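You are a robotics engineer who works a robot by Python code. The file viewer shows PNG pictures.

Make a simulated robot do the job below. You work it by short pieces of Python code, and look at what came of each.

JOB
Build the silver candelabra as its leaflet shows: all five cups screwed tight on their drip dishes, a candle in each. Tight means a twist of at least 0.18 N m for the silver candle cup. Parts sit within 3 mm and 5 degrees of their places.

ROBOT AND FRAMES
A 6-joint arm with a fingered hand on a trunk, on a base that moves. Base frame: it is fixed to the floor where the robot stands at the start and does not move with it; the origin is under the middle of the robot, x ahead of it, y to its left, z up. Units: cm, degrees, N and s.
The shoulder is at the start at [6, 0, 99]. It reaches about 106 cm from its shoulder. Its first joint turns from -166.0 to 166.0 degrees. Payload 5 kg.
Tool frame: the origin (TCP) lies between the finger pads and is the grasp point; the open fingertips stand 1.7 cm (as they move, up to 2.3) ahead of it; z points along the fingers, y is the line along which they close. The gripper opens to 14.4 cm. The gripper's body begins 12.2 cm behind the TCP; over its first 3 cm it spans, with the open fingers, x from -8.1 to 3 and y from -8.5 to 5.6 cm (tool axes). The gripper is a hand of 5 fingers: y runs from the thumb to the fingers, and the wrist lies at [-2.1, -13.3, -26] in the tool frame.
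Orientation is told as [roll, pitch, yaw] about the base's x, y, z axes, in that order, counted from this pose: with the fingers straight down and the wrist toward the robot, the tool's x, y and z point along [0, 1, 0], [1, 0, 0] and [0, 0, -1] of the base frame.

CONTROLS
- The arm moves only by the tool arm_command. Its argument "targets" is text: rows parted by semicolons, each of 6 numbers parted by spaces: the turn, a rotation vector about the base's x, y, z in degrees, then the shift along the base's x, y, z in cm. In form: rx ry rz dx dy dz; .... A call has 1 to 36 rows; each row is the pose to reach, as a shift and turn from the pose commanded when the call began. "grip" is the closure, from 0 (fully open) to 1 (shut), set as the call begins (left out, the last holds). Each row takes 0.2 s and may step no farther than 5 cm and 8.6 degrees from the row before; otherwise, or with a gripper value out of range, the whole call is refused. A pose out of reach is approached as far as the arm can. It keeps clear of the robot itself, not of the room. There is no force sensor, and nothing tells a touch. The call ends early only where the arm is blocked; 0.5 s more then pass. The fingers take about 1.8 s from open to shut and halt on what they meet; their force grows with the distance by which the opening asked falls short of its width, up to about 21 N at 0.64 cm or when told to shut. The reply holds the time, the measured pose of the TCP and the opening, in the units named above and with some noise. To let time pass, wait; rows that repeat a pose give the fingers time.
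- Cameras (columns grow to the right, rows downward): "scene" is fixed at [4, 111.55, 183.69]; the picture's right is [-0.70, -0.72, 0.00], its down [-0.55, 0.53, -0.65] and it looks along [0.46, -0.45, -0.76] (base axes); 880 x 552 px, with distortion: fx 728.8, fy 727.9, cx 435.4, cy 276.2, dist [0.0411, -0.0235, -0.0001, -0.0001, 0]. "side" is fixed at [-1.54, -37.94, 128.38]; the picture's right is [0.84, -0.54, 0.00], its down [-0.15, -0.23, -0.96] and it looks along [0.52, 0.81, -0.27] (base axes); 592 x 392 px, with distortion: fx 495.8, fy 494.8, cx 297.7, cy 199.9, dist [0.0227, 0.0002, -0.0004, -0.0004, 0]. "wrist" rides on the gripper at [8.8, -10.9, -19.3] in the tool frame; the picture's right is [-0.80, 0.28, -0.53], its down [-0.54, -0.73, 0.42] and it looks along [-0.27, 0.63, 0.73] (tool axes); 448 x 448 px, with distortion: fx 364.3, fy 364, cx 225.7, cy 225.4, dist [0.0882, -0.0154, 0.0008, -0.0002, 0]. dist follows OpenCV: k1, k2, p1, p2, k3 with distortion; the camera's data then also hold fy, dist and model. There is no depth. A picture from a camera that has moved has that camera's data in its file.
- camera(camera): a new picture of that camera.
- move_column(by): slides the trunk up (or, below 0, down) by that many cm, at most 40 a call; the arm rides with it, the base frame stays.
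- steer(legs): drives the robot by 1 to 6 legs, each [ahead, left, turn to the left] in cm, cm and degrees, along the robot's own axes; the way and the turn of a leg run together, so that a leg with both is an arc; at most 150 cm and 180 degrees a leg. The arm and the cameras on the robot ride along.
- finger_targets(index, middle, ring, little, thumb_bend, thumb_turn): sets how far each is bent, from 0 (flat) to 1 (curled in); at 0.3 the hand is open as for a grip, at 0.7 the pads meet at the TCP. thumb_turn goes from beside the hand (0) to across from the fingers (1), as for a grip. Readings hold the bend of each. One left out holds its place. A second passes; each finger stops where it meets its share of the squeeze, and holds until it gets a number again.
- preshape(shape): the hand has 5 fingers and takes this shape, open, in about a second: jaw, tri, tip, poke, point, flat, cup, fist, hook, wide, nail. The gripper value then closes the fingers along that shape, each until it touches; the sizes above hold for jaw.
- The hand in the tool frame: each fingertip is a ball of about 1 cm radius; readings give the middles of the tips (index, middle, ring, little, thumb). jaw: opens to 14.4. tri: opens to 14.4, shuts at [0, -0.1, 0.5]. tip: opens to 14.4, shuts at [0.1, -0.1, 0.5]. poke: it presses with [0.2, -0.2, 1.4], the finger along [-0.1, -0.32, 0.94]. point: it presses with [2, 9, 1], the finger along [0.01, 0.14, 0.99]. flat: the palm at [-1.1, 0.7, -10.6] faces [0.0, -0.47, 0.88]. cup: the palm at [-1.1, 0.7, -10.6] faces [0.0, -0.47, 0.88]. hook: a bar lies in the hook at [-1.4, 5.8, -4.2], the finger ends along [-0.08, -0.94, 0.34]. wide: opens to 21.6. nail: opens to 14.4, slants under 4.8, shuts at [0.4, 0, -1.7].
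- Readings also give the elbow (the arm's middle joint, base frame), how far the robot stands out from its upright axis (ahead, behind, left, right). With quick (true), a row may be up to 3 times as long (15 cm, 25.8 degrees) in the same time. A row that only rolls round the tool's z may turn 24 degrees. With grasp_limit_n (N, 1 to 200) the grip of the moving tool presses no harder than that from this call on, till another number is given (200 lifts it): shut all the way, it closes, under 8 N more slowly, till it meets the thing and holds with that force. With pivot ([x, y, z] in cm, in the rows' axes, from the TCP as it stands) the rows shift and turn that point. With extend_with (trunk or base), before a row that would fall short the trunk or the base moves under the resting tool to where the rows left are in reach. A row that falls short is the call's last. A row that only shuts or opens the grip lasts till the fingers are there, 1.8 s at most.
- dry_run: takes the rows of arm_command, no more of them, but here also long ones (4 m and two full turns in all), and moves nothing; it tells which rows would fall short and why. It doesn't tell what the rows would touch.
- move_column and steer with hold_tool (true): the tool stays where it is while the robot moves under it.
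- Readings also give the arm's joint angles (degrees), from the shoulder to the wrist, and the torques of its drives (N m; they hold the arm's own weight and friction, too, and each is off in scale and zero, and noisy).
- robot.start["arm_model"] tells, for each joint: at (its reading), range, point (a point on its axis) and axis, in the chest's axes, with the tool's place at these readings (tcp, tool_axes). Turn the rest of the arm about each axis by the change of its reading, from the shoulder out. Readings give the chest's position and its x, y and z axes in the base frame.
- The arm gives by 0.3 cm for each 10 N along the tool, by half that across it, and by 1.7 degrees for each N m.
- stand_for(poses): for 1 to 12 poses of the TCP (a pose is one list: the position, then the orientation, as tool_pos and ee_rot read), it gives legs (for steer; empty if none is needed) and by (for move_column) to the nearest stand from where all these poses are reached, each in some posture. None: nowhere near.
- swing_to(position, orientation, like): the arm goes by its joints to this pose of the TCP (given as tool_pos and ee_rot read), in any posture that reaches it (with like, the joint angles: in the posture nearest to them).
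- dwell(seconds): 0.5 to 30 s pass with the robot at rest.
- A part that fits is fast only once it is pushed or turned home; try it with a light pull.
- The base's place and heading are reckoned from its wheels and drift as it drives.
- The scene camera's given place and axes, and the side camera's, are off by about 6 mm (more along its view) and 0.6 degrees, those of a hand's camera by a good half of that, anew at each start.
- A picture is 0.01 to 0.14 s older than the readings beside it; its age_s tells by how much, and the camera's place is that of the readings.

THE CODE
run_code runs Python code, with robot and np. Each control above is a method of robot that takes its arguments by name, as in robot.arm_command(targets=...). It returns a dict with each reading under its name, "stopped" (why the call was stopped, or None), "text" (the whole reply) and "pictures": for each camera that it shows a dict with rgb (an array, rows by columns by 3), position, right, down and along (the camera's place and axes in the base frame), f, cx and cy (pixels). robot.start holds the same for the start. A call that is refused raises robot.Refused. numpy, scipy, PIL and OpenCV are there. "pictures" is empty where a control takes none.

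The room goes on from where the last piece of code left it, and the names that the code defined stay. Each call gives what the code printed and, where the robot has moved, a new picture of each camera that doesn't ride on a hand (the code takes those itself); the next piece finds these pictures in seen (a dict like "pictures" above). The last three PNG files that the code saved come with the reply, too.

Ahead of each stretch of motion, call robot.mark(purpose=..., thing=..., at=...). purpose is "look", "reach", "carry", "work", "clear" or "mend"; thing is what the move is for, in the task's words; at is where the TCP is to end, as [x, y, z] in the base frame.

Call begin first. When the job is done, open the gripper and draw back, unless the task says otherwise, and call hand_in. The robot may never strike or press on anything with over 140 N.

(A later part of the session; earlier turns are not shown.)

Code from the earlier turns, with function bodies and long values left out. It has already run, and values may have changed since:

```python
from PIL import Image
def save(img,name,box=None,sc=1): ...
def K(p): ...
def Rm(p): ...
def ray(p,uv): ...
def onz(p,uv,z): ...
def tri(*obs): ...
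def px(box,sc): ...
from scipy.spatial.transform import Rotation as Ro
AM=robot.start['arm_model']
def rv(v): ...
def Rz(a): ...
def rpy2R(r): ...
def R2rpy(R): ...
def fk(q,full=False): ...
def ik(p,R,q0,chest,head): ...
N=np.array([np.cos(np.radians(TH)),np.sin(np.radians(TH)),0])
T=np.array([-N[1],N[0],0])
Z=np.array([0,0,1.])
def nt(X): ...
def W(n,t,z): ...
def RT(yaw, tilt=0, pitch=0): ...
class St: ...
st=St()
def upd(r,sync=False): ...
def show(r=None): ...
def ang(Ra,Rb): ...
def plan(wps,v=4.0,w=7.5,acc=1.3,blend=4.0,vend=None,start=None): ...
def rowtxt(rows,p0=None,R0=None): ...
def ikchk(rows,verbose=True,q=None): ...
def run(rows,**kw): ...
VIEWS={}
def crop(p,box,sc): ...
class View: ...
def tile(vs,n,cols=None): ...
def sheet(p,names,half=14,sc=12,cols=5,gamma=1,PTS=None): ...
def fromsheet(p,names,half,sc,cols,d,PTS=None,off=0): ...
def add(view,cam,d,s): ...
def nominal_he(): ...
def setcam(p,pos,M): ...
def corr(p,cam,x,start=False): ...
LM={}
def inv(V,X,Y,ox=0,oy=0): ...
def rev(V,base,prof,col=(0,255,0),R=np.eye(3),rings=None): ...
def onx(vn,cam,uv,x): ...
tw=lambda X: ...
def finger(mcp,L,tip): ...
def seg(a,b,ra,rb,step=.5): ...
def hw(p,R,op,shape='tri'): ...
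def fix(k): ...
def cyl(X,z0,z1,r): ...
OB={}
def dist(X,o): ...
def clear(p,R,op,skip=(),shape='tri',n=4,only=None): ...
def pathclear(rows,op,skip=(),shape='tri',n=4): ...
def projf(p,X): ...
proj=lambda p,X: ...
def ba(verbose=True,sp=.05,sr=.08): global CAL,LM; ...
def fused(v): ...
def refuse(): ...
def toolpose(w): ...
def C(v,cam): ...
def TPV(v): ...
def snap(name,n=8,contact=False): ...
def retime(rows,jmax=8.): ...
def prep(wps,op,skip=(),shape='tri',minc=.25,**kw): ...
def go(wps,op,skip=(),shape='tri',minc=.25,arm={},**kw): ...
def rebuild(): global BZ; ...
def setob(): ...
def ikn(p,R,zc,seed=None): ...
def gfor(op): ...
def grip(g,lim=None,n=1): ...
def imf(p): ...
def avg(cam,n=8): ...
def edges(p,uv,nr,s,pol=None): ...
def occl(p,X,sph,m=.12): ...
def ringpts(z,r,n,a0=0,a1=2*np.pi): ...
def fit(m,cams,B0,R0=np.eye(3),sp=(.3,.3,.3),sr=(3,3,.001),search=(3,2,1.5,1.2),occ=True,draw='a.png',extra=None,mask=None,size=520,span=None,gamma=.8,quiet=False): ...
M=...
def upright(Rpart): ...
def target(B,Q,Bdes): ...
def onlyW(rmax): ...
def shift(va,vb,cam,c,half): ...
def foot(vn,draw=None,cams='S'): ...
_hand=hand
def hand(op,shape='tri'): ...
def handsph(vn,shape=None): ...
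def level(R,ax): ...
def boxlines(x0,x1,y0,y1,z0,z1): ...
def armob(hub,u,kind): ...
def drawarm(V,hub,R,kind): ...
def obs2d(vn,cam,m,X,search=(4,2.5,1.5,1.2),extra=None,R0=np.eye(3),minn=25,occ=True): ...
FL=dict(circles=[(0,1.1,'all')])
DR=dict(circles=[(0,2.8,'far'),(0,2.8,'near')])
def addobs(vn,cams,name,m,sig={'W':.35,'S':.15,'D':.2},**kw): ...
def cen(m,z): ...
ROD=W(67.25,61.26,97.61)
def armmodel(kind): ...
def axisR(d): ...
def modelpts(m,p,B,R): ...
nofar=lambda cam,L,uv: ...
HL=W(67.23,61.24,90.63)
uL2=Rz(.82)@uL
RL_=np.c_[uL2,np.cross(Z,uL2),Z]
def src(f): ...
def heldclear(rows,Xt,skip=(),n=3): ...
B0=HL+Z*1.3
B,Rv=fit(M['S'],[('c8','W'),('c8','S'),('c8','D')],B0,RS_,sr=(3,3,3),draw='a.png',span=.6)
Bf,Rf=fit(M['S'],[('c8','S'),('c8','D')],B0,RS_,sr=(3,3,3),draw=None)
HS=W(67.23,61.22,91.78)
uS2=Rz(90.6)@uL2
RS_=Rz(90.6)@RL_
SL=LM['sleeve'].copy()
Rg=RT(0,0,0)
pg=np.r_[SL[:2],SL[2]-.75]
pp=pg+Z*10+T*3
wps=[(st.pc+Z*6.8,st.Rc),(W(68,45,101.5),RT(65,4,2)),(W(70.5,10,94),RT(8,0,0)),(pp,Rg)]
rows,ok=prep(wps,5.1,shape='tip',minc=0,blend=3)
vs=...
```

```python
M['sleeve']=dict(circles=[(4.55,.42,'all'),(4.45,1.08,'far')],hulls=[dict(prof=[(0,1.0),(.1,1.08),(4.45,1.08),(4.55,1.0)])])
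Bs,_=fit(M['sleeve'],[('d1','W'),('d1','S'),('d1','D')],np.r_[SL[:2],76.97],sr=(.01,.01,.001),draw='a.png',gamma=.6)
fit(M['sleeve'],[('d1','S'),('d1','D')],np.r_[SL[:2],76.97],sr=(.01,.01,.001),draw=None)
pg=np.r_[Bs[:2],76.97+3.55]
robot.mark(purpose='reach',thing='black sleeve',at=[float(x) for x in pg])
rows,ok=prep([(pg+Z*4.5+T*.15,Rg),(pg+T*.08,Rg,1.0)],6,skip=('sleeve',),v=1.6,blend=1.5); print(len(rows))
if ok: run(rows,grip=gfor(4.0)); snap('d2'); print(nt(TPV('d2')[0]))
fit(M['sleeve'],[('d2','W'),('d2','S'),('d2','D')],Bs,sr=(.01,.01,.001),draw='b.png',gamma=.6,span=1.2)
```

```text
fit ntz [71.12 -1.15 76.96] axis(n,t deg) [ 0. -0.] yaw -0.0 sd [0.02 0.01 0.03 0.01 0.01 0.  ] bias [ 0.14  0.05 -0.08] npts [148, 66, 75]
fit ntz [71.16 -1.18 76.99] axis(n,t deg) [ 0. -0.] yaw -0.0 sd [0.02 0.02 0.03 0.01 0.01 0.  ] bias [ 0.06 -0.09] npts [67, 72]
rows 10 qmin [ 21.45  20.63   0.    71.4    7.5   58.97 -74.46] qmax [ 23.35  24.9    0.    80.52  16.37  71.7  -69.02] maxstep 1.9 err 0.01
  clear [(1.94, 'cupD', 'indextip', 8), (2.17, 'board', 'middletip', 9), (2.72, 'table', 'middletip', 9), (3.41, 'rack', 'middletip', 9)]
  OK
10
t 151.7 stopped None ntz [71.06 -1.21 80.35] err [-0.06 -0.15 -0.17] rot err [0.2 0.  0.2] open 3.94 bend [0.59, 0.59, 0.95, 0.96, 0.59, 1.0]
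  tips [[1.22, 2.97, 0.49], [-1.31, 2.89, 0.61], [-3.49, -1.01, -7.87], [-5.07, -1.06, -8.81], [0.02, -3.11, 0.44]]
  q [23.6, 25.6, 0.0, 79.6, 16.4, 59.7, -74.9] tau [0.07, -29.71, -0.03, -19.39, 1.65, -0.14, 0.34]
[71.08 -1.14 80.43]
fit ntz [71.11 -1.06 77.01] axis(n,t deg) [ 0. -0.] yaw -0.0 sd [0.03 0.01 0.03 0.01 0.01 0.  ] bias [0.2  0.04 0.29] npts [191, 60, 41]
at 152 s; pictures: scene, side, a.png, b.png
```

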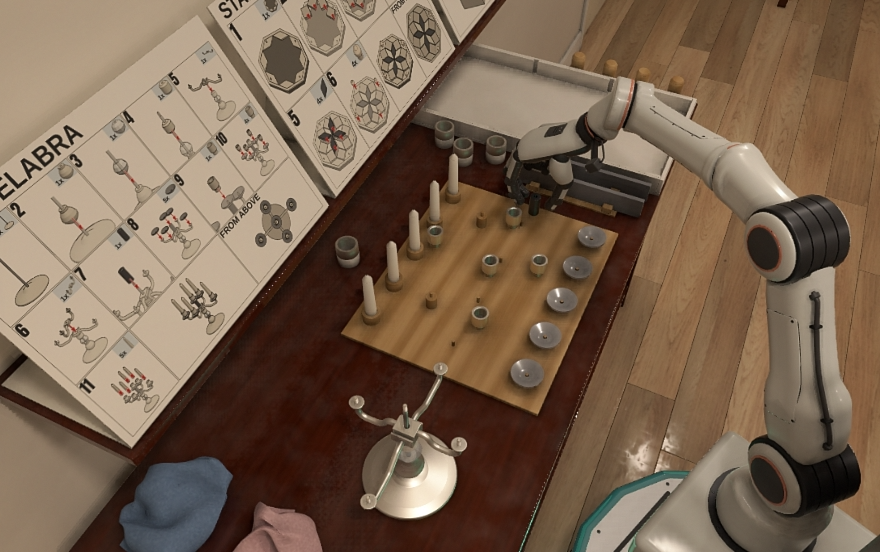

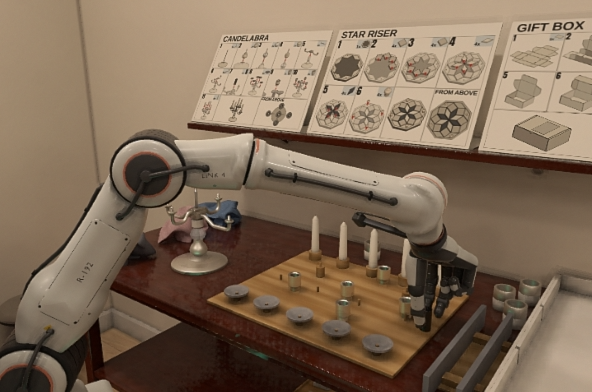

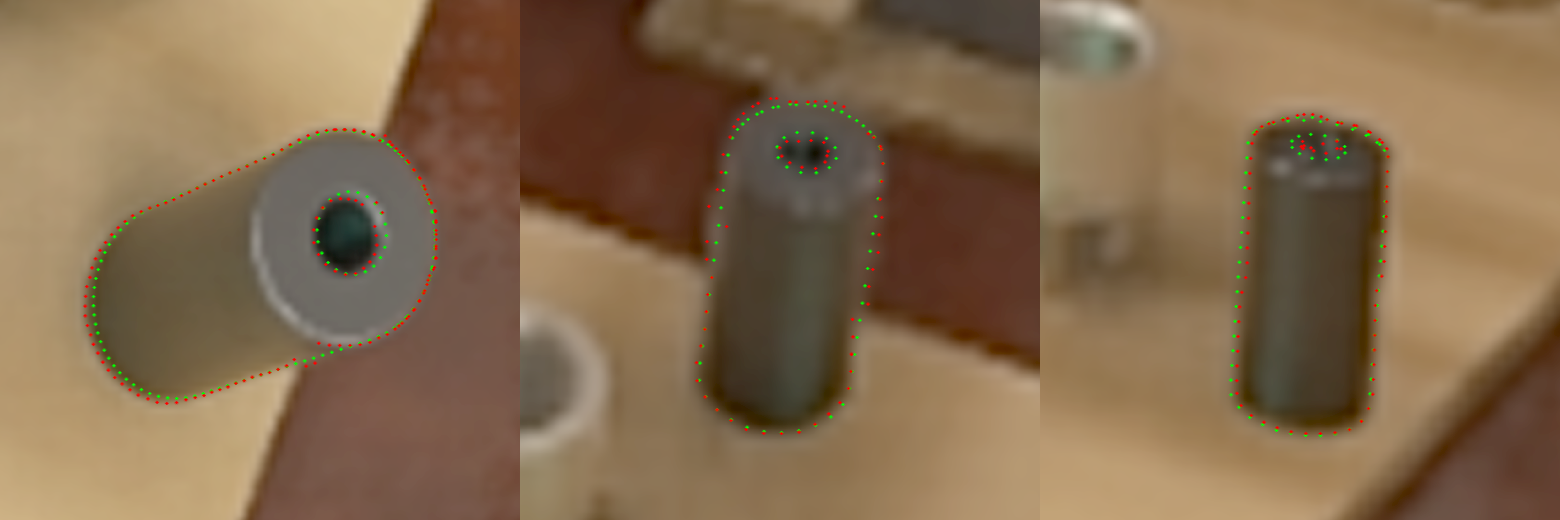

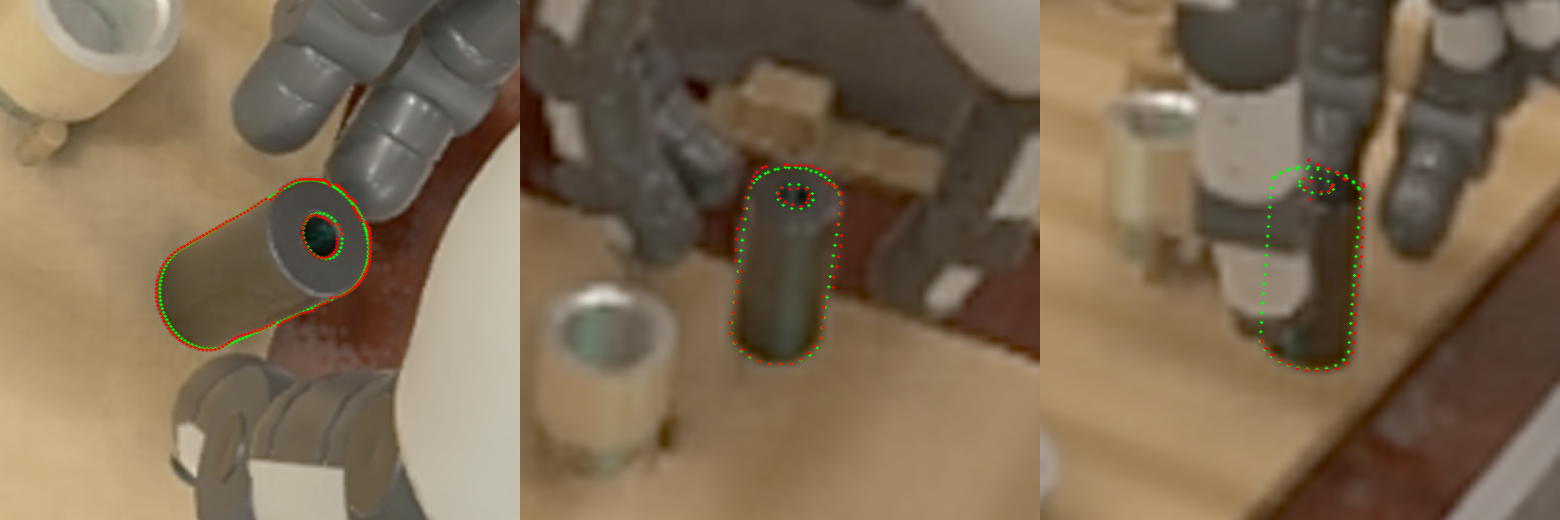

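```python
grip(1.0,10)
snap('d3')
B,Rv=fit(M['sleeve'],[('d3','W'),('d3','S'),('d3','D')],Bs,draw='b.png',gamma=.6,span=1.2)
tp,R=TPV('d3'); bt=R.T@(B-tp); print('bottom in tool',bt)
del OB['sleeve']
R1=RT(15,0,0); p1=np.r_[ROD[:2],ROD[2]+1.0]-R1@bt
XtS=np.array([[*bt,1.1],[*(bt-[0,0,2]),1.1]])
wps=[(st.pc+Z*4,st.Rc,1.5),(W(70,10,95),RT(2)),(W(67.8,45,103.6),RT(12)),(p1+Z*.9-T*3,R1),(p1,R1,1.5)]
rows,ok=prep(wps,1.6,blend=3); print(heldclear(rows,XtS,skip=('board','table')))
```

```text
t 153.2 stopped None ntz [71.13 -1.18 80.38] err [ 0.01 -0.11 -0.14] rot err [0.2 0.  0.2] open 1.13 bend [0.67, 0.67, 0.95, 0.96, 0.66, 1.0]
  tips [[1.32, 1.42, 0.61], [-1.34, 1.42, 0.62], [-3.49, -1.01, -7.87], [-5.07, -1.06, -8.81], [-0.02, -2.08, 0.58]]
  q [23.5, 25.6, 0.0, 79.6, 16.4, 59.7, -74.8] tau [0.67, -28.97, -0.02, -19.35, 1.57, -0.09, 0.3]
fit ntz [70.92 -1.1  76.99] axis(n,t deg) [ 0.62 -0.39] yaw -0.0 sd [0.03 0.02 0.04 0.31 0.4  0.  ] bias [ 0.16 -0.06  0.05] npts [151, 51, 41]
bottom in tool [ 0.01 -0.19  3.46]
rows 23 qmin [-44.58  -5.28   0.    77.11 -26.82  59.7  -74.8 ] qmax [23.5  25.6   0.   88.74 16.4  73.79 -8.99] maxstep 5.2 err 0.01
  clear [(1.68, 'cupD', 'indextip', 0), (3.06, 'board', 'indextip', 0), (3.31, 'rod', 'thumbtip', 22), (3.36, 'peg4', 'indextip', 0)]
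  OK
[(-0.1, 'rod', 22), (2.46, 'cupD', 3), (3.27, 'peg4', 0)]
at 153 s; pictures: scene, side, b.png
```

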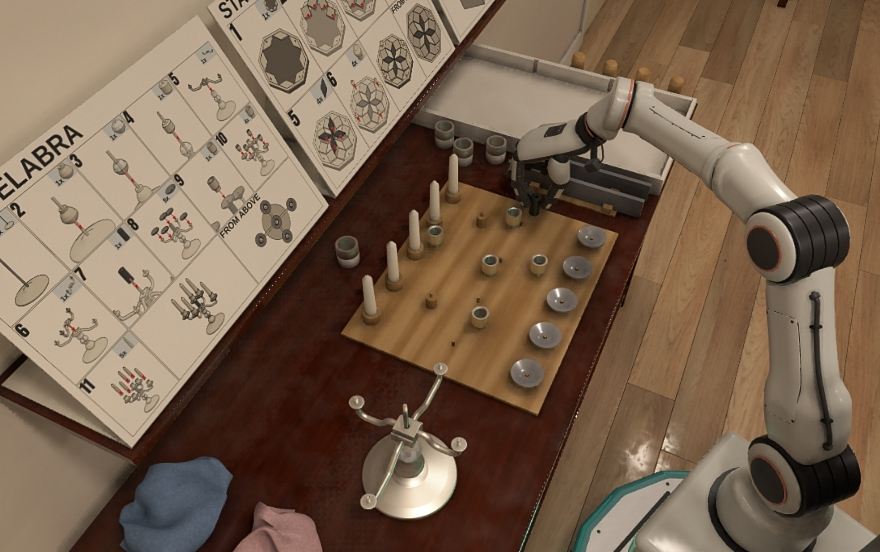

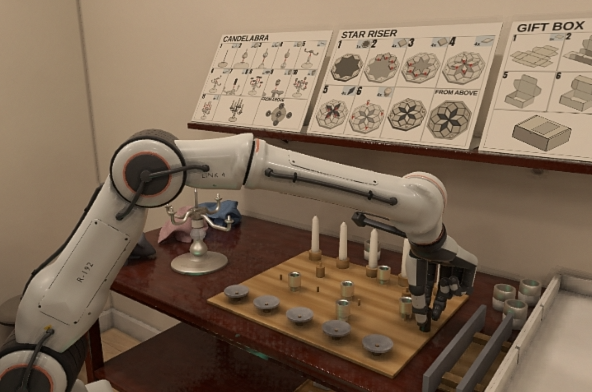

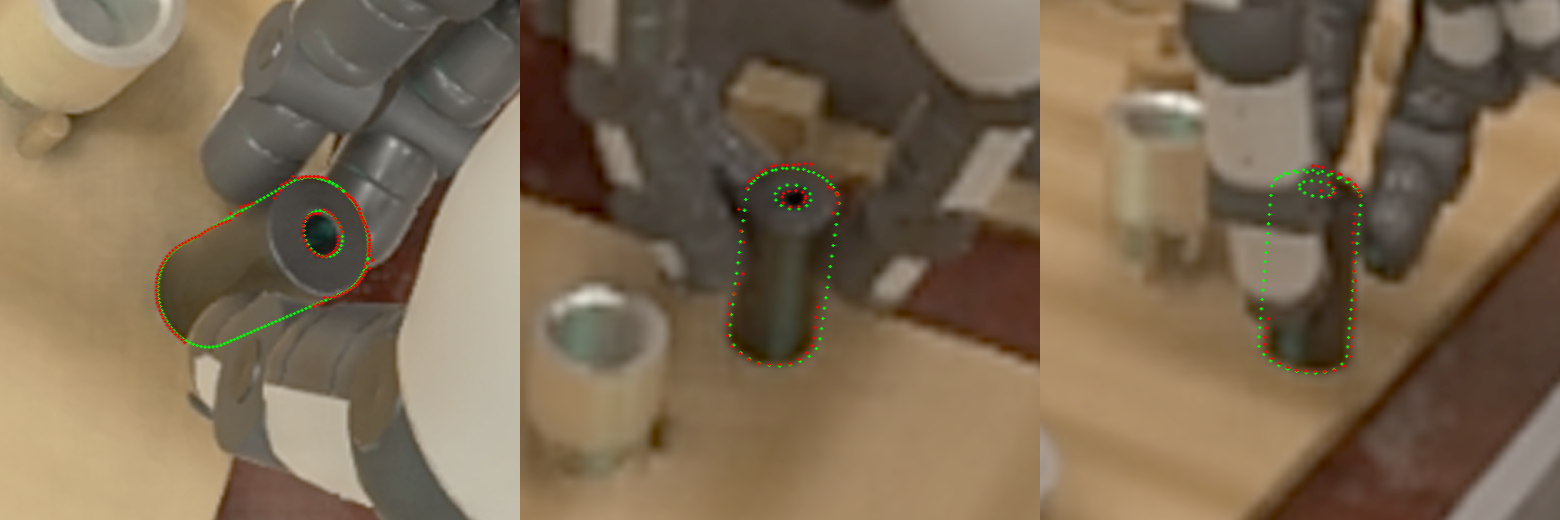

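```python
robot.mark(purpose='carry',thing='black sleeve',at=[float(x) for x in p1])
run(rows); snap('d4'); tp,R=TPV('d4'); B0=tp+R@bt; print(nt(B0))
B,Rv=fit(M['sleeve'],[('d4','W'),('d4','S'),('d4','D')],B0,draw='b.png',gamma=.6,span=1.2)
Bf,Rf=fit(M['sleeve'],[('d4','S'),('d4','D')],B,Rv,draw=None)
print('in tool',R.T@(B-tp))
def rodview(vn,B,Rv,h=4.55,r=1.08,X=None,fn='a.png',zs=(0,-1.5,-4)):
    X=ROD if X is None else X; vs=[]
    for c,hh,sc in(('W',50,6),('S',25,12),('D',25,12)):
        V=View(C(vn,c),center=proj(C(vn,c),X+Z*1),half=hh,sc=sc,gamma=.7)
        for z in zs: V.circ(X+Z*z,.3)
        V.circ(B,r,(255,0,0),Rv); V.circ(B,.39,(255,0,0),Rv); V.circ(B+h*Rv[:,2],r,(255,0,0),Rv); vs.append(V)
    tile(vs,fn)
rodview('d4',B,Rv)
```

```text
t 159.1 stopped None ntz [ 67.54  61.16 102.02] err [ 0.11 -0.14 -0.05] rot err [ 0.22 -0.04  0.  ] open 1.11 bend [0.67, 0.68, 1.0, 1.0, 0.67, 1.0]
  tips [[1.31, 1.53, 0.45], [-1.34, 1.42, 0.62], [-3.48, -0.56, -9.32], [-5.24, -0.68, -10.03], [0.01, -1.85, 0.46]]
  q [-43.9, 0.6, 0.0, 81.7, -25.9, 71.8, -9.6] tau [1.09, -20.77, -0.12, -20.51, -0.15, -1.76, 0.28]
[67.31 61.2  98.55]
fit ntz [67.55 61.38 98.47] axis(n,t deg) [ 1.51 -1.95] yaw 0.0 sd [0.03 0.02 0.03 0.31 0.4  0.  ] bias [ 0.23 -0.03 -0.12] npts [142, 61, 43]
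fit ntz [67.53 61.36 98.44] axis(n,t deg) [ 1.86 -1.74] yaw 0.0 sd [0.04 0.04 0.04 0.74 0.72 0.  ] bias [-0.02 -0.12] npts [60, 43]
in tool [0.11 0.08 3.55]
at 159 s; pictures: scene, side, b.png, a.png
```

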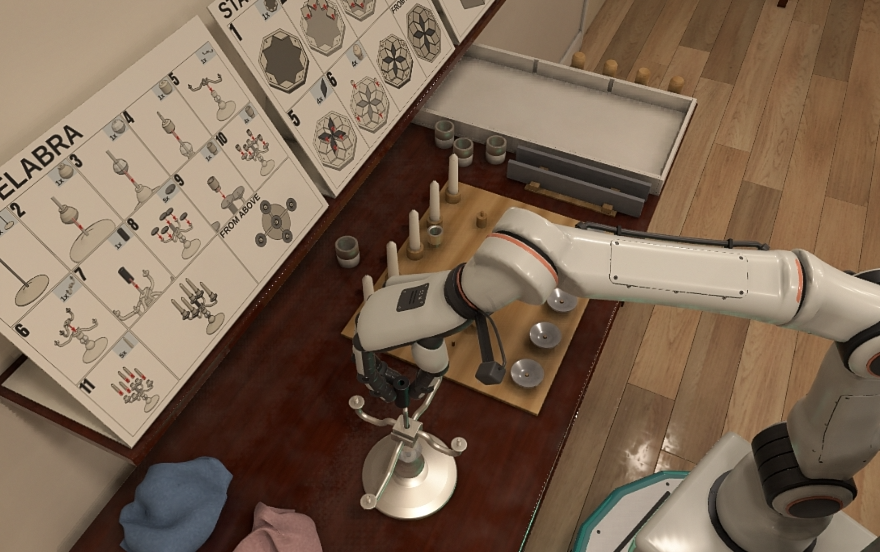

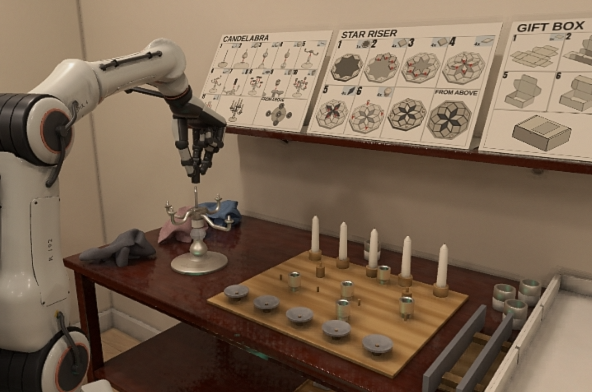

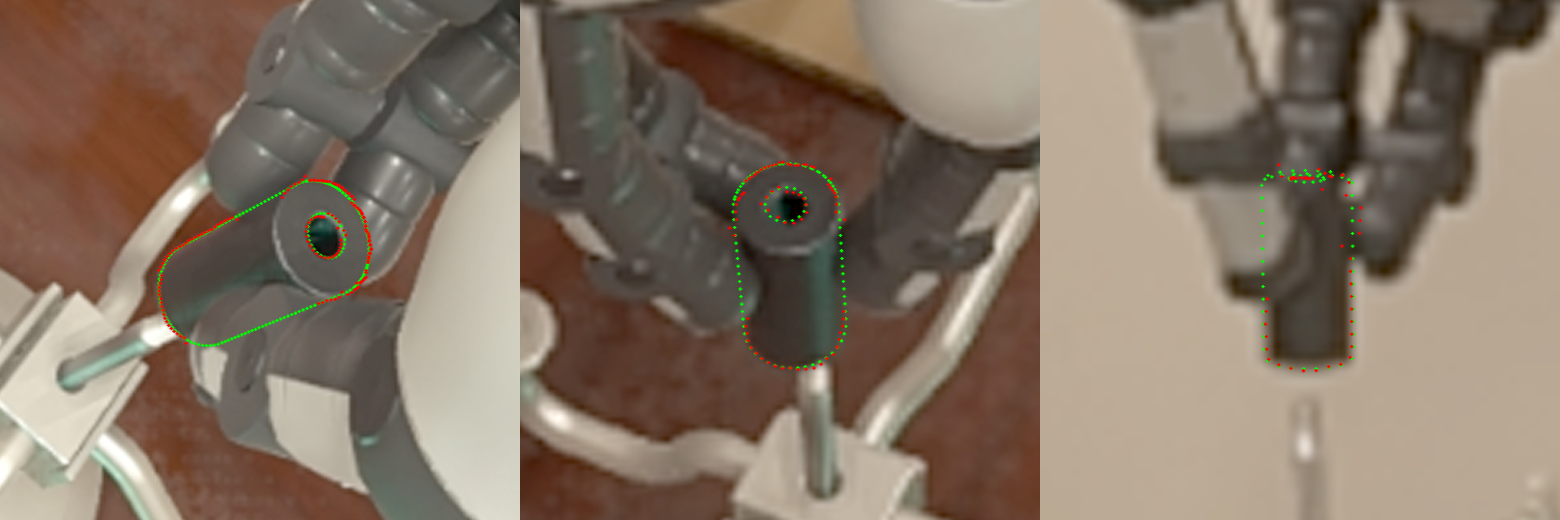

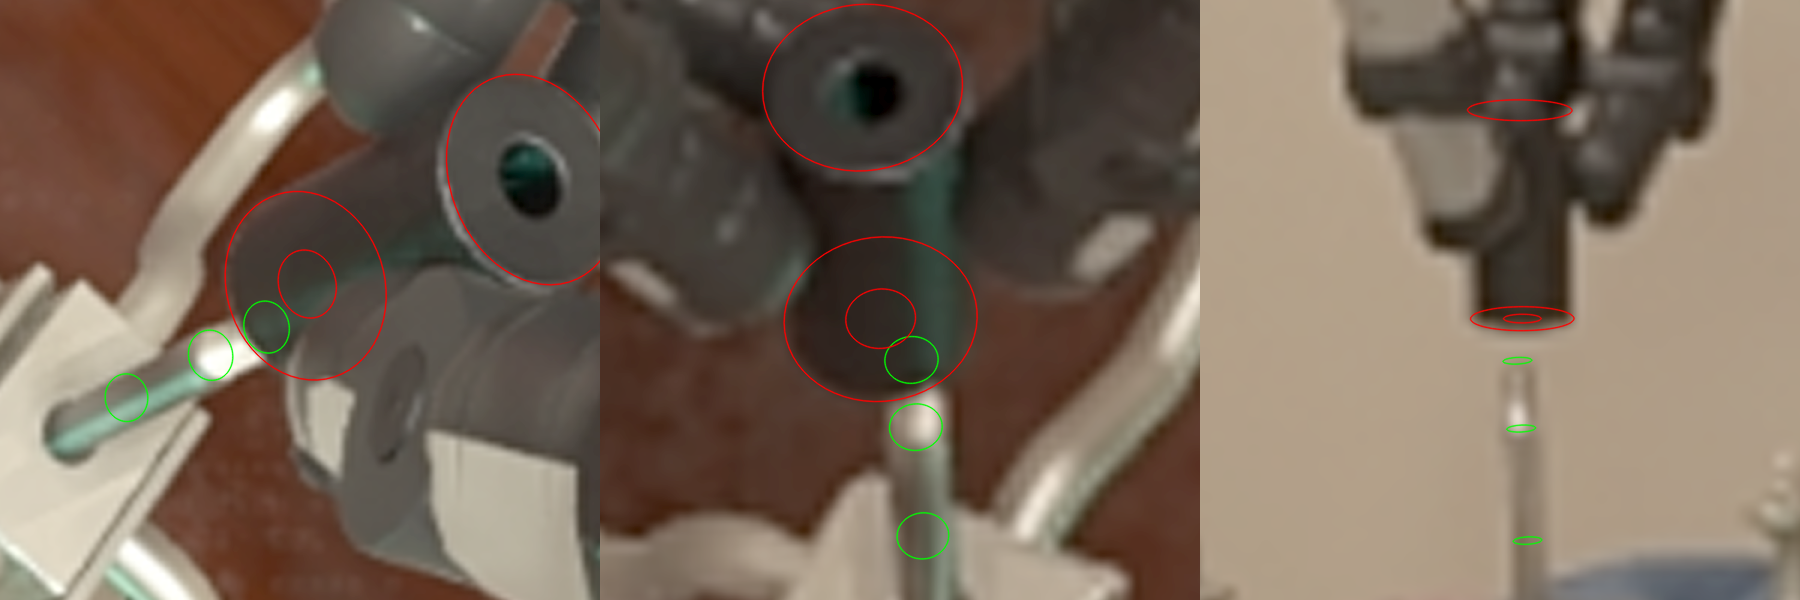

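```python
Q=upright(Rv); RX=ROD-N*.02
pa,Ra=target(B,Q,np.r_[RX[:2],ROD[2]+.5]); pb,_=target(B,Q,np.r_[RX[:2],ROD[2]-1.5])
robot.mark(purpose='carry',thing='black sleeve',at=[float(x) for x in pb])
go([(pa,Ra),(pb,Ra,.35)],1.2,skip=('rod',),blend=.1,v=.4,w=1.5,acc=.5,minc=0)
tp0,R0_=TPV('d4'); bt=R0_.T@(B-tp0); Rin=R0_.T@Rv
snap('d5'); tp,R=TPV('d5'); B0=tp+R@bt; print(nt(B0))
B,Rv=fit(M['sleeve'],[('d5','W'),('d5','S'),('d5','D')],B0,R@Rin,draw='b.png',gamma=.6,span=1.2)
```

```text
rows 8 qmin [-46.14  -1.05   0.    81.7  -29.65  67.2   -9.6 ] qmax [-43.9    0.6    0.    87.12 -25.9   71.8   -5.08] maxstep 2.4 err 0.0
  clear [(6.3, 'S', 'middle', 7), (7.12, 'L', 'indextip', 7), (8.88, 'stack', 'indextip', 7), (13.31, 'shelf', 'middle', 0)]
  OK
t 161.0 stopped None ntz [67.02 61.11 99.73] err [ 0.   -0.19  0.02] rot err [ 0.11 -0.12 -0.22] open 1.17 bend [0.67, 0.68, 1.0, 1.0, 0.66, 1.0]
  tips [[1.31, 1.53, 0.45], [-1.17, 1.41, 0.49], [-3.48, -0.56, -9.32], [-5.24, -0.68, -10.03], [0.01, -1.85, 0.46]]
  q [-45.6, -1.3, 0.0, 87.0, -28.5, 67.3, -5.6] tau [0.35, -19.18, -0.08, -20.37, -0.44, -1.59, 0.34]
[67.19 61.28 96.18]
fit ntz [67.11 61.31 96.41] axis(n,t deg) [-1.38  0.67] yaw 0.0 sd [0.03 0.02 0.04 0.34 0.38 0.  ] bias [ 0.14 -0.13 -0.05] npts [143, 53, 44]
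at 161 s; pictures: scene, side, b.png
```

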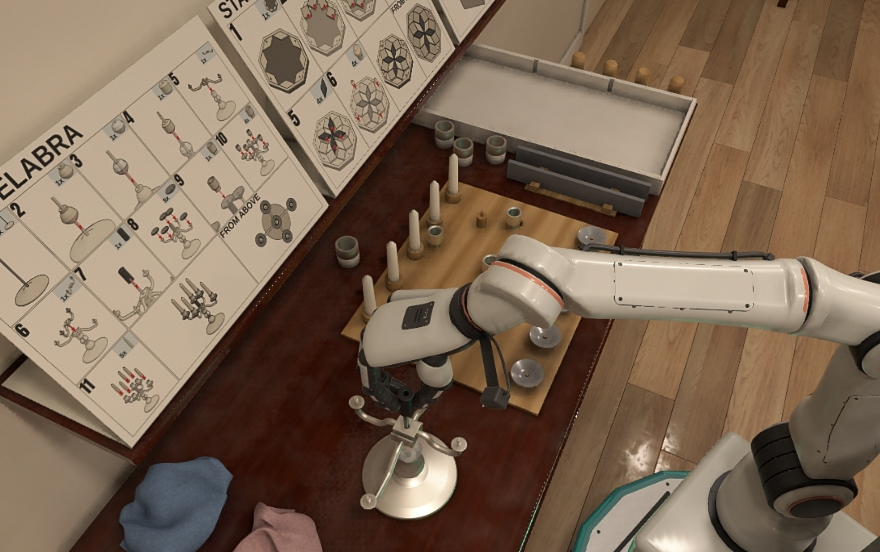

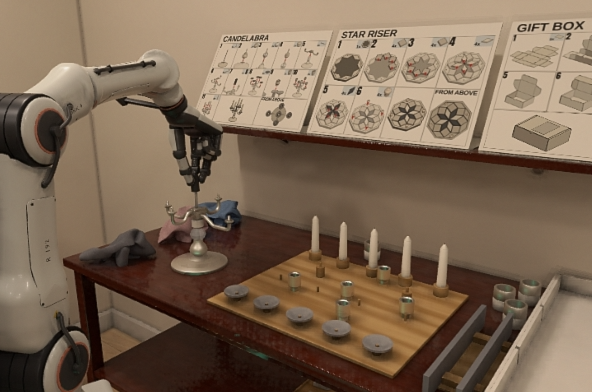

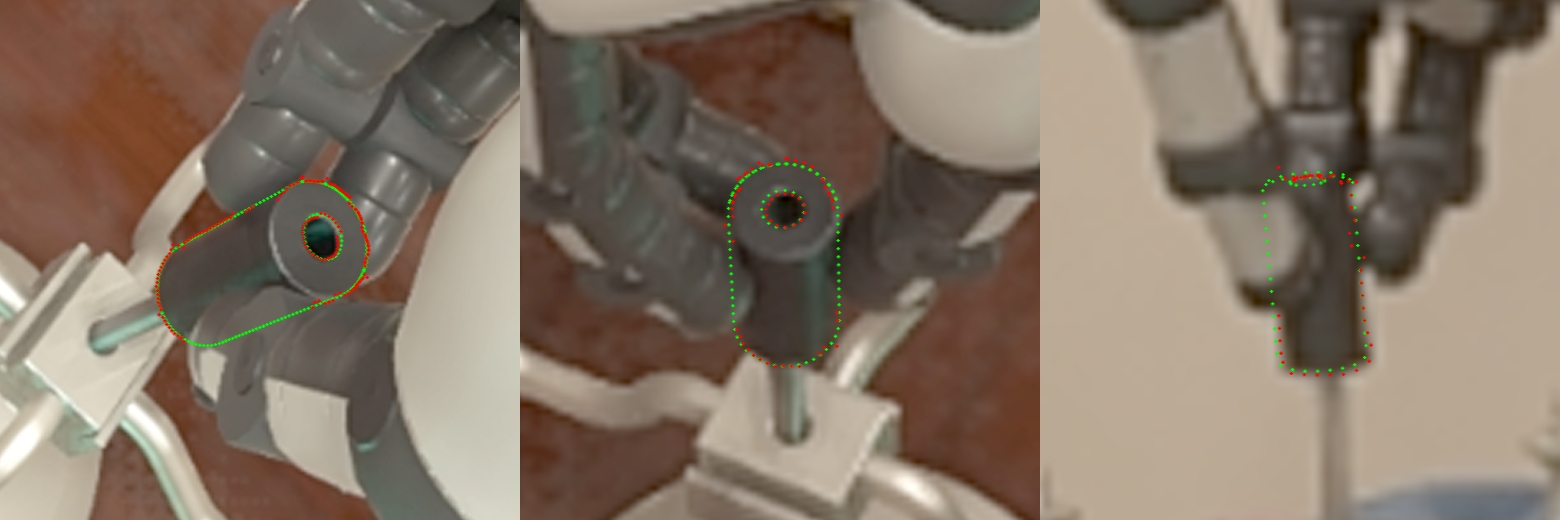

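```python
Rh=rv(Ro.from_matrix(upright(Rv)).as_rotvec(degrees=True)*.7)
B_=B.copy(); B_[2]=96.3
pa,Ra=target(B_,Rh,np.r_[RX[:2],95.3]); pb,_=target(B_,Rh,np.r_[RX[:2],91.85])
robot.mark(purpose='carry',thing='black sleeve',at=[float(x) for x in pb])
go([(pa,Ra,.6),(pb+Z*.6,Ra),(pb,Ra,.4)],1.2,skip=('rod',),blend=.2,v=1.0,w=1.5,acc=.5,minc=0)
snap('d6'); tp,R=TPV('d6'); B0=tp+R@bt; print(nt(B0))
B,Rv=fit(M['sleeve'],[('d6','W'),('d6','S'),('d6','D')],B0,R@Rin,draw='b.png',gamma=.6,span=1.2)
```

```text
rows 7 qmin [-45.82  -1.3    0.    87.   -28.5   60.72  -5.6 ] qmax [-45.44  -0.6    0.    93.19 -26.15  67.3   -2.7 ] maxstep 1.6 err 0.01
  clear [(2.06, 'S', 'indextip', 6), (2.67, 'L', 'indextip', 6), (4.43, 'stack', 'indextip', 6), (13.74, 'shelf', 'middle', 1)]
  OK
t 162.7 stopped None ntz [67.21 61.14 95.21] err [ 0.01 -0.09 -0.06] rot err [-0.18  0.2  -0.11] open 1.19 bend [0.67, 0.68, 1.0, 1.0, 0.66, 1.0]
  tips [[1.31, 1.53, 0.45], [-1.17, 1.41, 0.49], [-3.48, -0.56, -9.32], [-5.24, -0.68, -10.03], [0.01, -1.85, 0.46]]
  q [-45.0, -1.1, 0.0, 92.9, -25.8, 61.2, -3.5] tau [0.96, -20.65, -0.12, -20.9, -0.41, -1.76, 0.34]
[67.28 61.21 91.68]
fit ntz [67.18 61.22 91.79] axis(n,t deg) [ 1.9  -0.44] yaw 0.0 sd [0.03 0.02 0.03 0.31 0.43 0.  ] bias [ 0.05 -0.13  0.08] npts [149, 63, 43]
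at 163 s; pictures: scene, side, b.png
```

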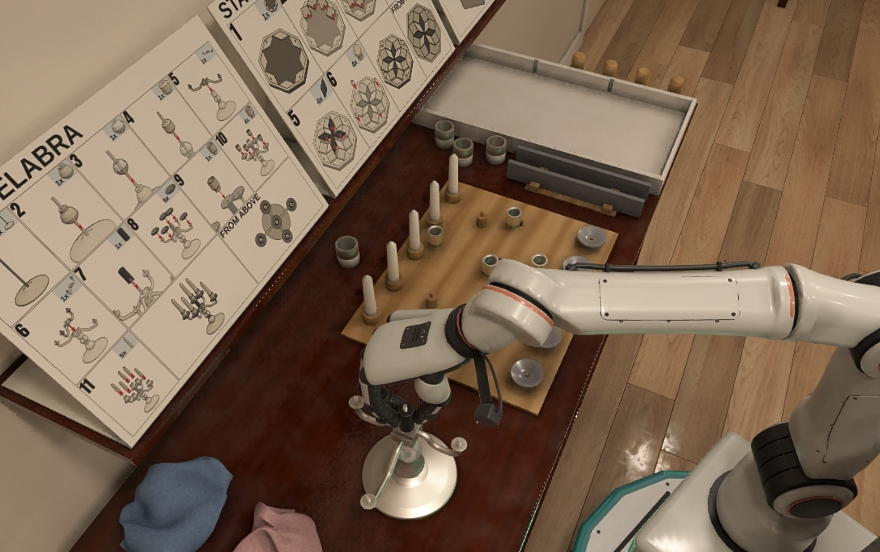

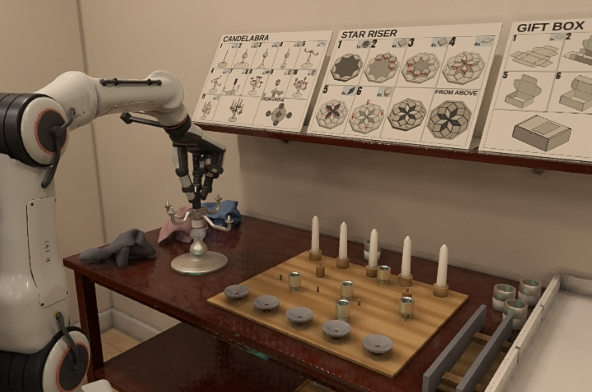

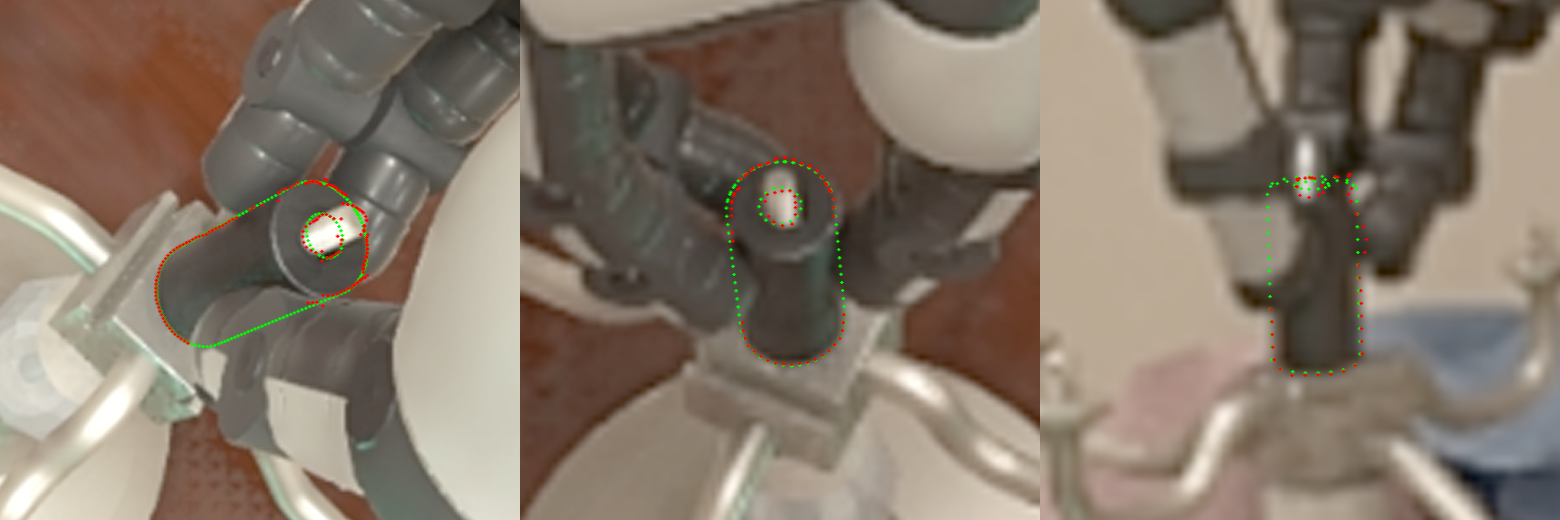

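```python
OB['sleeve']=[cyl(ROD,91.78,96.35,1.1)]
STUD={'Ln':HL-11.5*uL2-Z*.2,'Lf':HL+11.5*uL2-Z*.2,'Sn':HS+8*uS2+Z*.85,'Sf':HS-8*uS2+Z*.85,'C':np.r_[ROD[:2],96.33]}
for k in STUD: print(k,nt(STUD[k]))
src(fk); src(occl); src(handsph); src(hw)
print(AM if len(str(AM))<2500 else str(AM)[:2500]); print(st.r['elbow'] if 'elbow' in st.r else st.r.keys())
```

```text
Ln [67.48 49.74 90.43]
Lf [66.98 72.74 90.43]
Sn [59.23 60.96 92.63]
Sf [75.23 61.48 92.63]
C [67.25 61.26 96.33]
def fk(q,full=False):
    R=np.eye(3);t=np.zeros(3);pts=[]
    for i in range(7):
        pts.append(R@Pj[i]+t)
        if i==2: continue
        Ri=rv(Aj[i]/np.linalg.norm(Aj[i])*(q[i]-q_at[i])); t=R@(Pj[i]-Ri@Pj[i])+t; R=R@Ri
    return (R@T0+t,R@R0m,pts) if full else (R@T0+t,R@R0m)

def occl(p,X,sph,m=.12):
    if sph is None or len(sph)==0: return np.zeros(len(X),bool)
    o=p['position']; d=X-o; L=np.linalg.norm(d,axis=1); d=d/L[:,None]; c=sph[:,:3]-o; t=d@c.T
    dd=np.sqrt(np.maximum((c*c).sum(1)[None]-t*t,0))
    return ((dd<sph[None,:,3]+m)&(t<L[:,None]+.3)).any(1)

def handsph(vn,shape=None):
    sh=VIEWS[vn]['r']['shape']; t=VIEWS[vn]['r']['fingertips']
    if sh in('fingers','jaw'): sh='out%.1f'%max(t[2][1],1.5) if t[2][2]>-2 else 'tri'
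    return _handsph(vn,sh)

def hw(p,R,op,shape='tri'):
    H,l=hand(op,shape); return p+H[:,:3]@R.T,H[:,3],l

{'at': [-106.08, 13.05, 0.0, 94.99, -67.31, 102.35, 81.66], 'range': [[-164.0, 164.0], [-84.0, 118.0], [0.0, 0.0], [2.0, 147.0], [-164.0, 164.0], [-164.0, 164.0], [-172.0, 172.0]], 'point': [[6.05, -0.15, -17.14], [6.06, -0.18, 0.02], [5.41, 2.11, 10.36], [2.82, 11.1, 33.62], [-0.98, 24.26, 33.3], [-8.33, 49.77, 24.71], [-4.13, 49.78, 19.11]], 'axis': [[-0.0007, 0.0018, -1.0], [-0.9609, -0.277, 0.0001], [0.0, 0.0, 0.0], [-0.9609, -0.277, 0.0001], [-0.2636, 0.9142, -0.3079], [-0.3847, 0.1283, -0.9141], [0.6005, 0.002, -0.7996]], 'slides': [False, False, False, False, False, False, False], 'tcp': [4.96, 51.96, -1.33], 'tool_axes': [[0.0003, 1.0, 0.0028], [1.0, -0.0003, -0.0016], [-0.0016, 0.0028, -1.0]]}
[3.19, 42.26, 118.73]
at 163 s; pictures: none, as the robot has not moved
```

```python
def qfor(p,R,seed=None,chz=None):
    c=np.array(st.r['chest position'],float); hd=st.r['robot x, y, heading'][2]
    if chz is not None: c[2]=chz
    for s in ([seed] if seed is not None else [])+[[-30,10,0,85,-20,70,-20],[-30,20,0,60,0,110,-110],[-50,10,0,100,-30,40,60],[10,20,0,80,10,60,-70]]:
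        q,e=ik(p,R,np.array(s,float),c,hd)
        if e<.05 and q[5]>0 and abs(q[4])<110: return q
    return None
def armsph(q,chz=None):
    c=np.array(st.r['chest position'],float); hd=st.r['robot x, y, heading'][2]
    if chz is not None: c[2]=chz
    pts=np.array(fk(q,True)[2])@Rz(hd).T+c
    return np.vstack([seg(pts[1],pts[3],7.5,7,2),seg(pts[3],pts[4],7,5,2),seg(pts[4],pts[5],5,4.3,2),seg(pts[5],pts[6],5,4.5,2)])
Sc,Dc=C('d6','S'),C('d6','D')
def vis(X,p,R,op,q,shape='tri',chz=None):
    H,r,l=hw(p,R,op,shape); sph=np.vstack([np.c_[H,r],armsph(q,chz)])
    return [round(float((~occl(c,X,sph)).mean()),2) for c in (Sc,Dc)]
aa=np.linspace(0,2*np.pi,36,endpoint=False); ring=np.c_[np.cos(aa),np.sin(aa),0*aa]
for k in ['Ln','Lf','Sn','Sf','C']:
    print(k)
    for yaw in(-60,-45,-30,-15,0,15,30,45,60,75,90):
        R=RT(yaw); p=STUD[k]+Z*1.2; q=qfor(p,R)
        if q is None: print(yaw,'none'); continue
        ph=p+Z*1.9
        print('  ',yaw,np.round(q[[0,4,5,6]]),clear(p,R,7.0,n=2),'rim',vis(ph-Z*.3+ring*2.8,ph,R,5.4,q),'hole',vis(ph-Z*1.05+ring*.35,ph,R,5.4,q),'stud',vis(STUD[k]+Z*1+ring*.3,ph,R,5.4,q))
```

```text
Ln
   -60 [-47. -69. 101.  60.] [(2.35, 'L', 'thumbtip'), (4.48, 'sleeve', 'thumb')] rim [0.22, 0.86] hole [0.0, 1.0] stud [0.0, 1.0]
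   -45 [-46. -62.  87.  53.] [(2.62, 'L', 'thumbtip'), (5.72, 'S', 'thumbtip')] rim [0.17, 0.92] hole [0.58, 1.0] stud [0.89, 1.0]
   -30 [-43. -54.  74.  43.] [(2.62, 'L', 'thumbtip'), (6.69, 'S', 'thumb')] rim [0.0, 0.92] hole [0.0, 1.0] stud [0.0, 1.0]
   -15 [-39. -42.  63.  27.] [(2.62, 'L', 'thumbtip'), (7.82, 'S', 'thumb')] rim [0.61, 0.83] hole [0.56, 1.0] stud [0.61, 1.0]
   0 [-35. -27.  55.   5.] [(2.62, 'L', 'thumbtip'), (8.57, 'S', 'index')] rim [0.94, 0.72] hole [1.0, 1.0] stud [1.0, 1.0]
   15 [-30. -10.  54. -21.] [(2.62, 'L', 'thumbtip'), (7.13, 'S', 'index')] rim [0.94, 0.64] hole [1.0, 1.0] stud [1.0, 1.0]
   30 [-25.   3.  58. -48.] [(2.62, 'L', 'thumbtip'), (6.04, 'S', 'index')] rim [0.97, 0.58] hole [1.0, 0.44] stud [1.0, 0.56]
   45 [-22.  10.  68. -72.] [(2.47, 'L', 'indextip'), (4.68, 'S', 'index')] rim [0.97, 0.69] hole [1.0, 0.0] stud [1.0, 0.0]
   60 [-20.  12.  79. -92.] [(1.85, 'L', 'indextip'), (3.49, 'sleeve', 'index')] rim [1.0, 0.64] hole [1.0, 0.28] stud [1.0, 0.39]
   75 [ -19.    9.   92. -109.] [(1.56, 'L', 'indextip'), (2.49, 'sleeve', 'index')] rim [0.56, 0.61] hole [1.0, 1.0] stud [1.0, 1.0]
   90 [ -19.    3.  106. -126.] [(1.76, 'L', 'indextip'), (1.9, 'sleeve', 'middle')] rim [0.42, 0.69] hole [0.64, 1.0] stud [0.81, 1.0]
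Lf
   -60 [-66. -83. 130.  54.] [(1.7, 'L', 'middletip'), (2.08, 'sleeve', 'middle')] rim [0.0, 0.83] hole [0.0, 1.0] stud [0.0, 1.0]
   -45 [-66. -73. 111.  55.] [(2.25, 'L', 'middletip'), (3.8, 'sleeve', 'little')] rim [0.0, 0.86] hole [0.0, 1.0] stud [0.0, 1.0]
   -30 [-65. -65.  95.  51.] [(2.62, 'L', 'thumbtip'), (2.69, 'sleeve', 'little')] rim [0.22, 0.94] hole [0.0, 1.0] stud [0.0, 1.0]
   -15 [-63. -57.  81.  43.] [(2.54, 'sleeve', 'little'), (2.62, 'L', 'thumbtip')] rim [0.42, 0.86] hole [1.0, 1.0] stud [1.0, 1.0]
   0 [-60. -46.  68.  31.] [(2.62, 'L', 'thumbtip'), (3.37, 'sleeve', 'little')] rim [0.72, 0.78] hole [1.0, 1.0] stud [1.0, 1.0]
   15 [-57. -33.  59.  13.] [(2.62, 'L', 'thumbtip'), (3.84, 'sleeve', 'little')] rim [0.94, 0.67] hole [1.0, 1.0] stud [1.0, 1.0]
   30 [-53. -17.  55. -11.] [(2.62, 'L', 'thumbtip'), (4.54, 'sleeve', 'little')] rim [0.97, 0.56] hole [1.0, 1.0] stud [1.0, 1.0]
   45 [-49.  -3.  58. -37.] [(2.62, 'L', 'thumbtip'), (5.73, 'sleeve', 'little')] rim [0.86, 0.67] hole [1.0, 0.0] stud [1.0, 0.0]
   60 [-46.   6.  66. -60.] [(2.46, 'L', 'thumbtip'), (4.66, 'sleeve', 'thumb')] rim [0.69, 0.67] hole [1.0, 0.0] stud [1.0, 0.0]
   75 [-43.   9.  77. -81.] [(1.85, 'L', 'thumbtip'), (3.56, 'sleeve', 'thumb')] rim [0.61, 0.53] hole [1.0, 0.83] stud [1.0, 1.0]
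   90 [-42.   8.  91. -99.] [(1.57, 'L', 'thumbtip'), (3.08, 'sleeve', 'thumb')] rim [0.5, 0.67] hole [0.39, 1.0] stud [0.75, 1.0]
Sn
   -60 [-63. -76. 118.  63.] [(2.62, 'S', 'thumbtip'), (3.33, 'L', 'indextip')] rim [0.0, 0.83] hole [0.0, 1.0] stud [0.0, 1.0]
   -45 [-63. -70. 104.  58.] [(2.24, 'S', 'indextip'), (2.44, 'L', 'indextip')] rim [0.11, 0.89] hole [0.0, 1.0] stud [0.0, 1.0]
   -30 [-62. -63.  90.  51.] [(0.99, 'sleeve', 'index'), (1.42, 'S', 'indextip')] rim [0.36, 0.94] hole [0.0, 1.0] stud [0.0, 1.0]
   -15 [-59. -54.  78.  40.] [(-0.41, 'sleeve', 'index'), (0.1, 'rod', 'index')] rim [0.78, 0.86] hole [1.0, 1.0] stud [1.0, 1.0]
   0 [-54. -42.  66.  25.] [(-0.4, 'sleeve', 'index'), (-0.02, 'rod', 'index')] rim [0.97, 0.78] hole [1.0, 1.0] stud [1.0, 1.0]
   15 [-49. -27.  59.   3.] [(-1.37, 'sleeve', 'middle'), (-1.14, 'rod', 'middle')] rim [0.94, 0.67] hole [1.0, 1.0] stud [1.0, 1.0]
   30 [-44. -11.  58. -23.] [(-0.09, 'sleeve', 'middle'), (0.62, 'rod', 'middle')] rim [0.97, 0.56] hole [1.0, 1.0] stud [1.0, 1.0]
   45 [-39.   2.  62. -50.] [(1.5, 'rod', 'ring'), (1.75, 'sleeve', 'ring')] rim [0.86, 0.69] hole [1.0, 0.0] stud [1.0, 0.0]
   60 [-35.   9.  71. -73.] [(1.26, 'rod', 'ring'), (1.61, 'sleeve', 'ring')] rim [0.69, 0.67] hole [1.0, 0.0] stud [1.0, 0.0]
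   75 [-33.  10.  83. -93.] [(1.22, 'rod', 'little'), (2.09, 'sleeve', 'ring')] rim [0.53, 0.53] hole [1.0, 0.92] stud [1.0, 1.0]
   90 [ -32.    8.   96. -111.] [(1.84, 'rod', 'little'), (2.62, 'S', 'thumbtip')] rim [0.42, 0.67] hole [0.11, 1.0] stud [0.17, 1.0]
Sf
   -60 [-54. -79. 121.  48.] [(2.62, 'S', 'thumbtip'), (2.95, 'rod', 'little')] rim [0.0, 0.83] hole [0.0, 1.0] stud [0.0, 1.0]
   -45 [-53. -68. 103.  47.] [(2.62, 'S', 'thumbtip'), (3.25, 'L', 'thumbtip')] rim [0.17, 0.89] hole [0.0, 1.0] stud [0.0, 1.0]
   -30 [-51. -59.  87.  41.] [(1.9, 'sleeve', 'thumb'), (2.16, 'S', 'thumbtip')] rim [0.08, 0.92] hole [0.0, 1.0] stud [0.0, 1.0]
   -15 [-48. -49.  74.  30.] [(0.53, 'sleeve', 'thumb'), (1.21, 'rod', 'thumb')] rim [0.22, 0.83] hole [0.0, 1.0] stud [0.0, 1.0]
   0 [-45. -36.  65.  13.] [(-0.21, 'sleeve', 'thumb'), (0.44, 'rod', 'thumb')] rim [0.69, 0.75] hole [1.0, 1.0] stud [1.0, 1.0]
   15 [-41. -21.  60.  -8.] [(0.3, 'sleeve', 'thumb'), (0.97, 'rod', 'thumb')] rim [0.94, 0.64] hole [1.0, 1.0] stud [1.0, 1.0]
   30 [-37.  -7.  61. -32.] [(1.59, 'sleeve', 'thumb'), (1.95, 'S', 'thumbtip')] rim [0.97, 0.61] hole [1.0, 0.53] stud [1.0, 0.83]
   45 [-34.   2.  68. -56.] [(2.62, 'S', 'thumbtip'), (3.03, 'L', 'thumbtip')] rim [0.94, 0.69] hole [1.0, 0.0] stud [1.0, 0.0]
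   60 [-32.   6.  80. -76.] [(2.62, 'S', 'thumbtip'), (4.01, 'shelf', 'palm')] rim [0.97, 0.67] hole [1.0, 0.17] stud [1.0, 0.42]
   75 [-30.   6.  94. -95.] [(2.62, 'S', 'thumbtip'), (3.99, 'shelf', 'palm')] rim [0.75, 0.61] hole [1.0, 1.0] stud [1.0, 1.0]
   90 [ -30.    0.  111. -113.] [(2.62, 'S', 'thumbtip'), (4.42, 'shelf', 'palm')] rim [0.56, 0.69] hole [1.0, 1.0] stud [1.0, 1.0]
C
   -60 [-58. -80. 124.  50.] [(2.62, 'sleeve', 'thumbtip'), (3.27, 'rod', 'thumbtip')] rim [0.0, 0.83] hole [0.0, 1.0] stud [0.0, 1.0]
   -45 [-57. -71. 107.  48.] [(2.62, 'sleeve', 'thumbtip'), (3.27, 'rod', 'thumbtip')] rim [0.11, 0.89] hole [0.0, 1.0] stud [0.0, 1.0]
   -30 [-56. -62.  93.  41.] [(2.62, 'sleeve', 'thumbtip'), (3.27, 'rod', 'thumbtip')] rim [0.0, 0.92] hole [0.0, 1.0] stud [0.0, 1.0]
   -15 [-53. -52.  80.  31.] [(2.62, 'sleeve', 'thumbtip'), (3.27, 'rod', 'thumbtip')] rim [0.47, 0.83] hole [0.0, 1.0] stud [0.0, 1.0]
   0 [-49. -39.  70.  15.] [(2.62, 'sleeve', 'thumbtip'), (3.27, 'rod', 'thumbtip')] rim [0.94, 0.75] hole [1.0, 1.0] stud [1.0, 1.0]
   15 [-45. -25.  64.  -5.] [(2.62, 'sleeve', 'thumbtip'), (3.19, 'S', 'middletip')] rim [0.94, 0.64] hole [1.0, 1.0] stud [1.0, 1.0]
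   30 [-40. -10.  64. -29.] [(2.62, 'sleeve', 'thumbtip'), (3.27, 'rod', 'thumbtip')] rim [0.94, 0.53] hole [1.0, 0.67] stud [1.0, 1.0]
   45 [-36.   0.  70. -53.] [(2.62, 'sleeve', 'thumbtip'), (3.27, 'rod', 'thumbtip')] rim [0.97, 0.72] hole [1.0, 0.0] stud [1.0, 0.0]
   60 [-33.   5.  80. -74.] [(2.62, 'sleeve', 'thumbtip'), (3.27, 'rod', 'thumbtip')] rim [0.92, 0.67] hole [1.0, 0.0] stud [1.0, 0.31]
   75 [-32.   6.  92. -94.] [(2.62, 'sleeve', 'thumbtip'), (3.27, 'rod', 'thumbtip')] rim [0.64, 0.56] hole [1.0, 1.0] stud [1.0, 1.0]
   90 [ -31.    2.  107. -112.] [(2.62, 'sleeve', 'thumbtip'), (3.27, 'rod', 'thumbtip')] rim [0.44, 0.67] hole [1.0, 1.0] stud [1.0, 1.0]
at 163 s; pictures: none, as the robot has not moved
```

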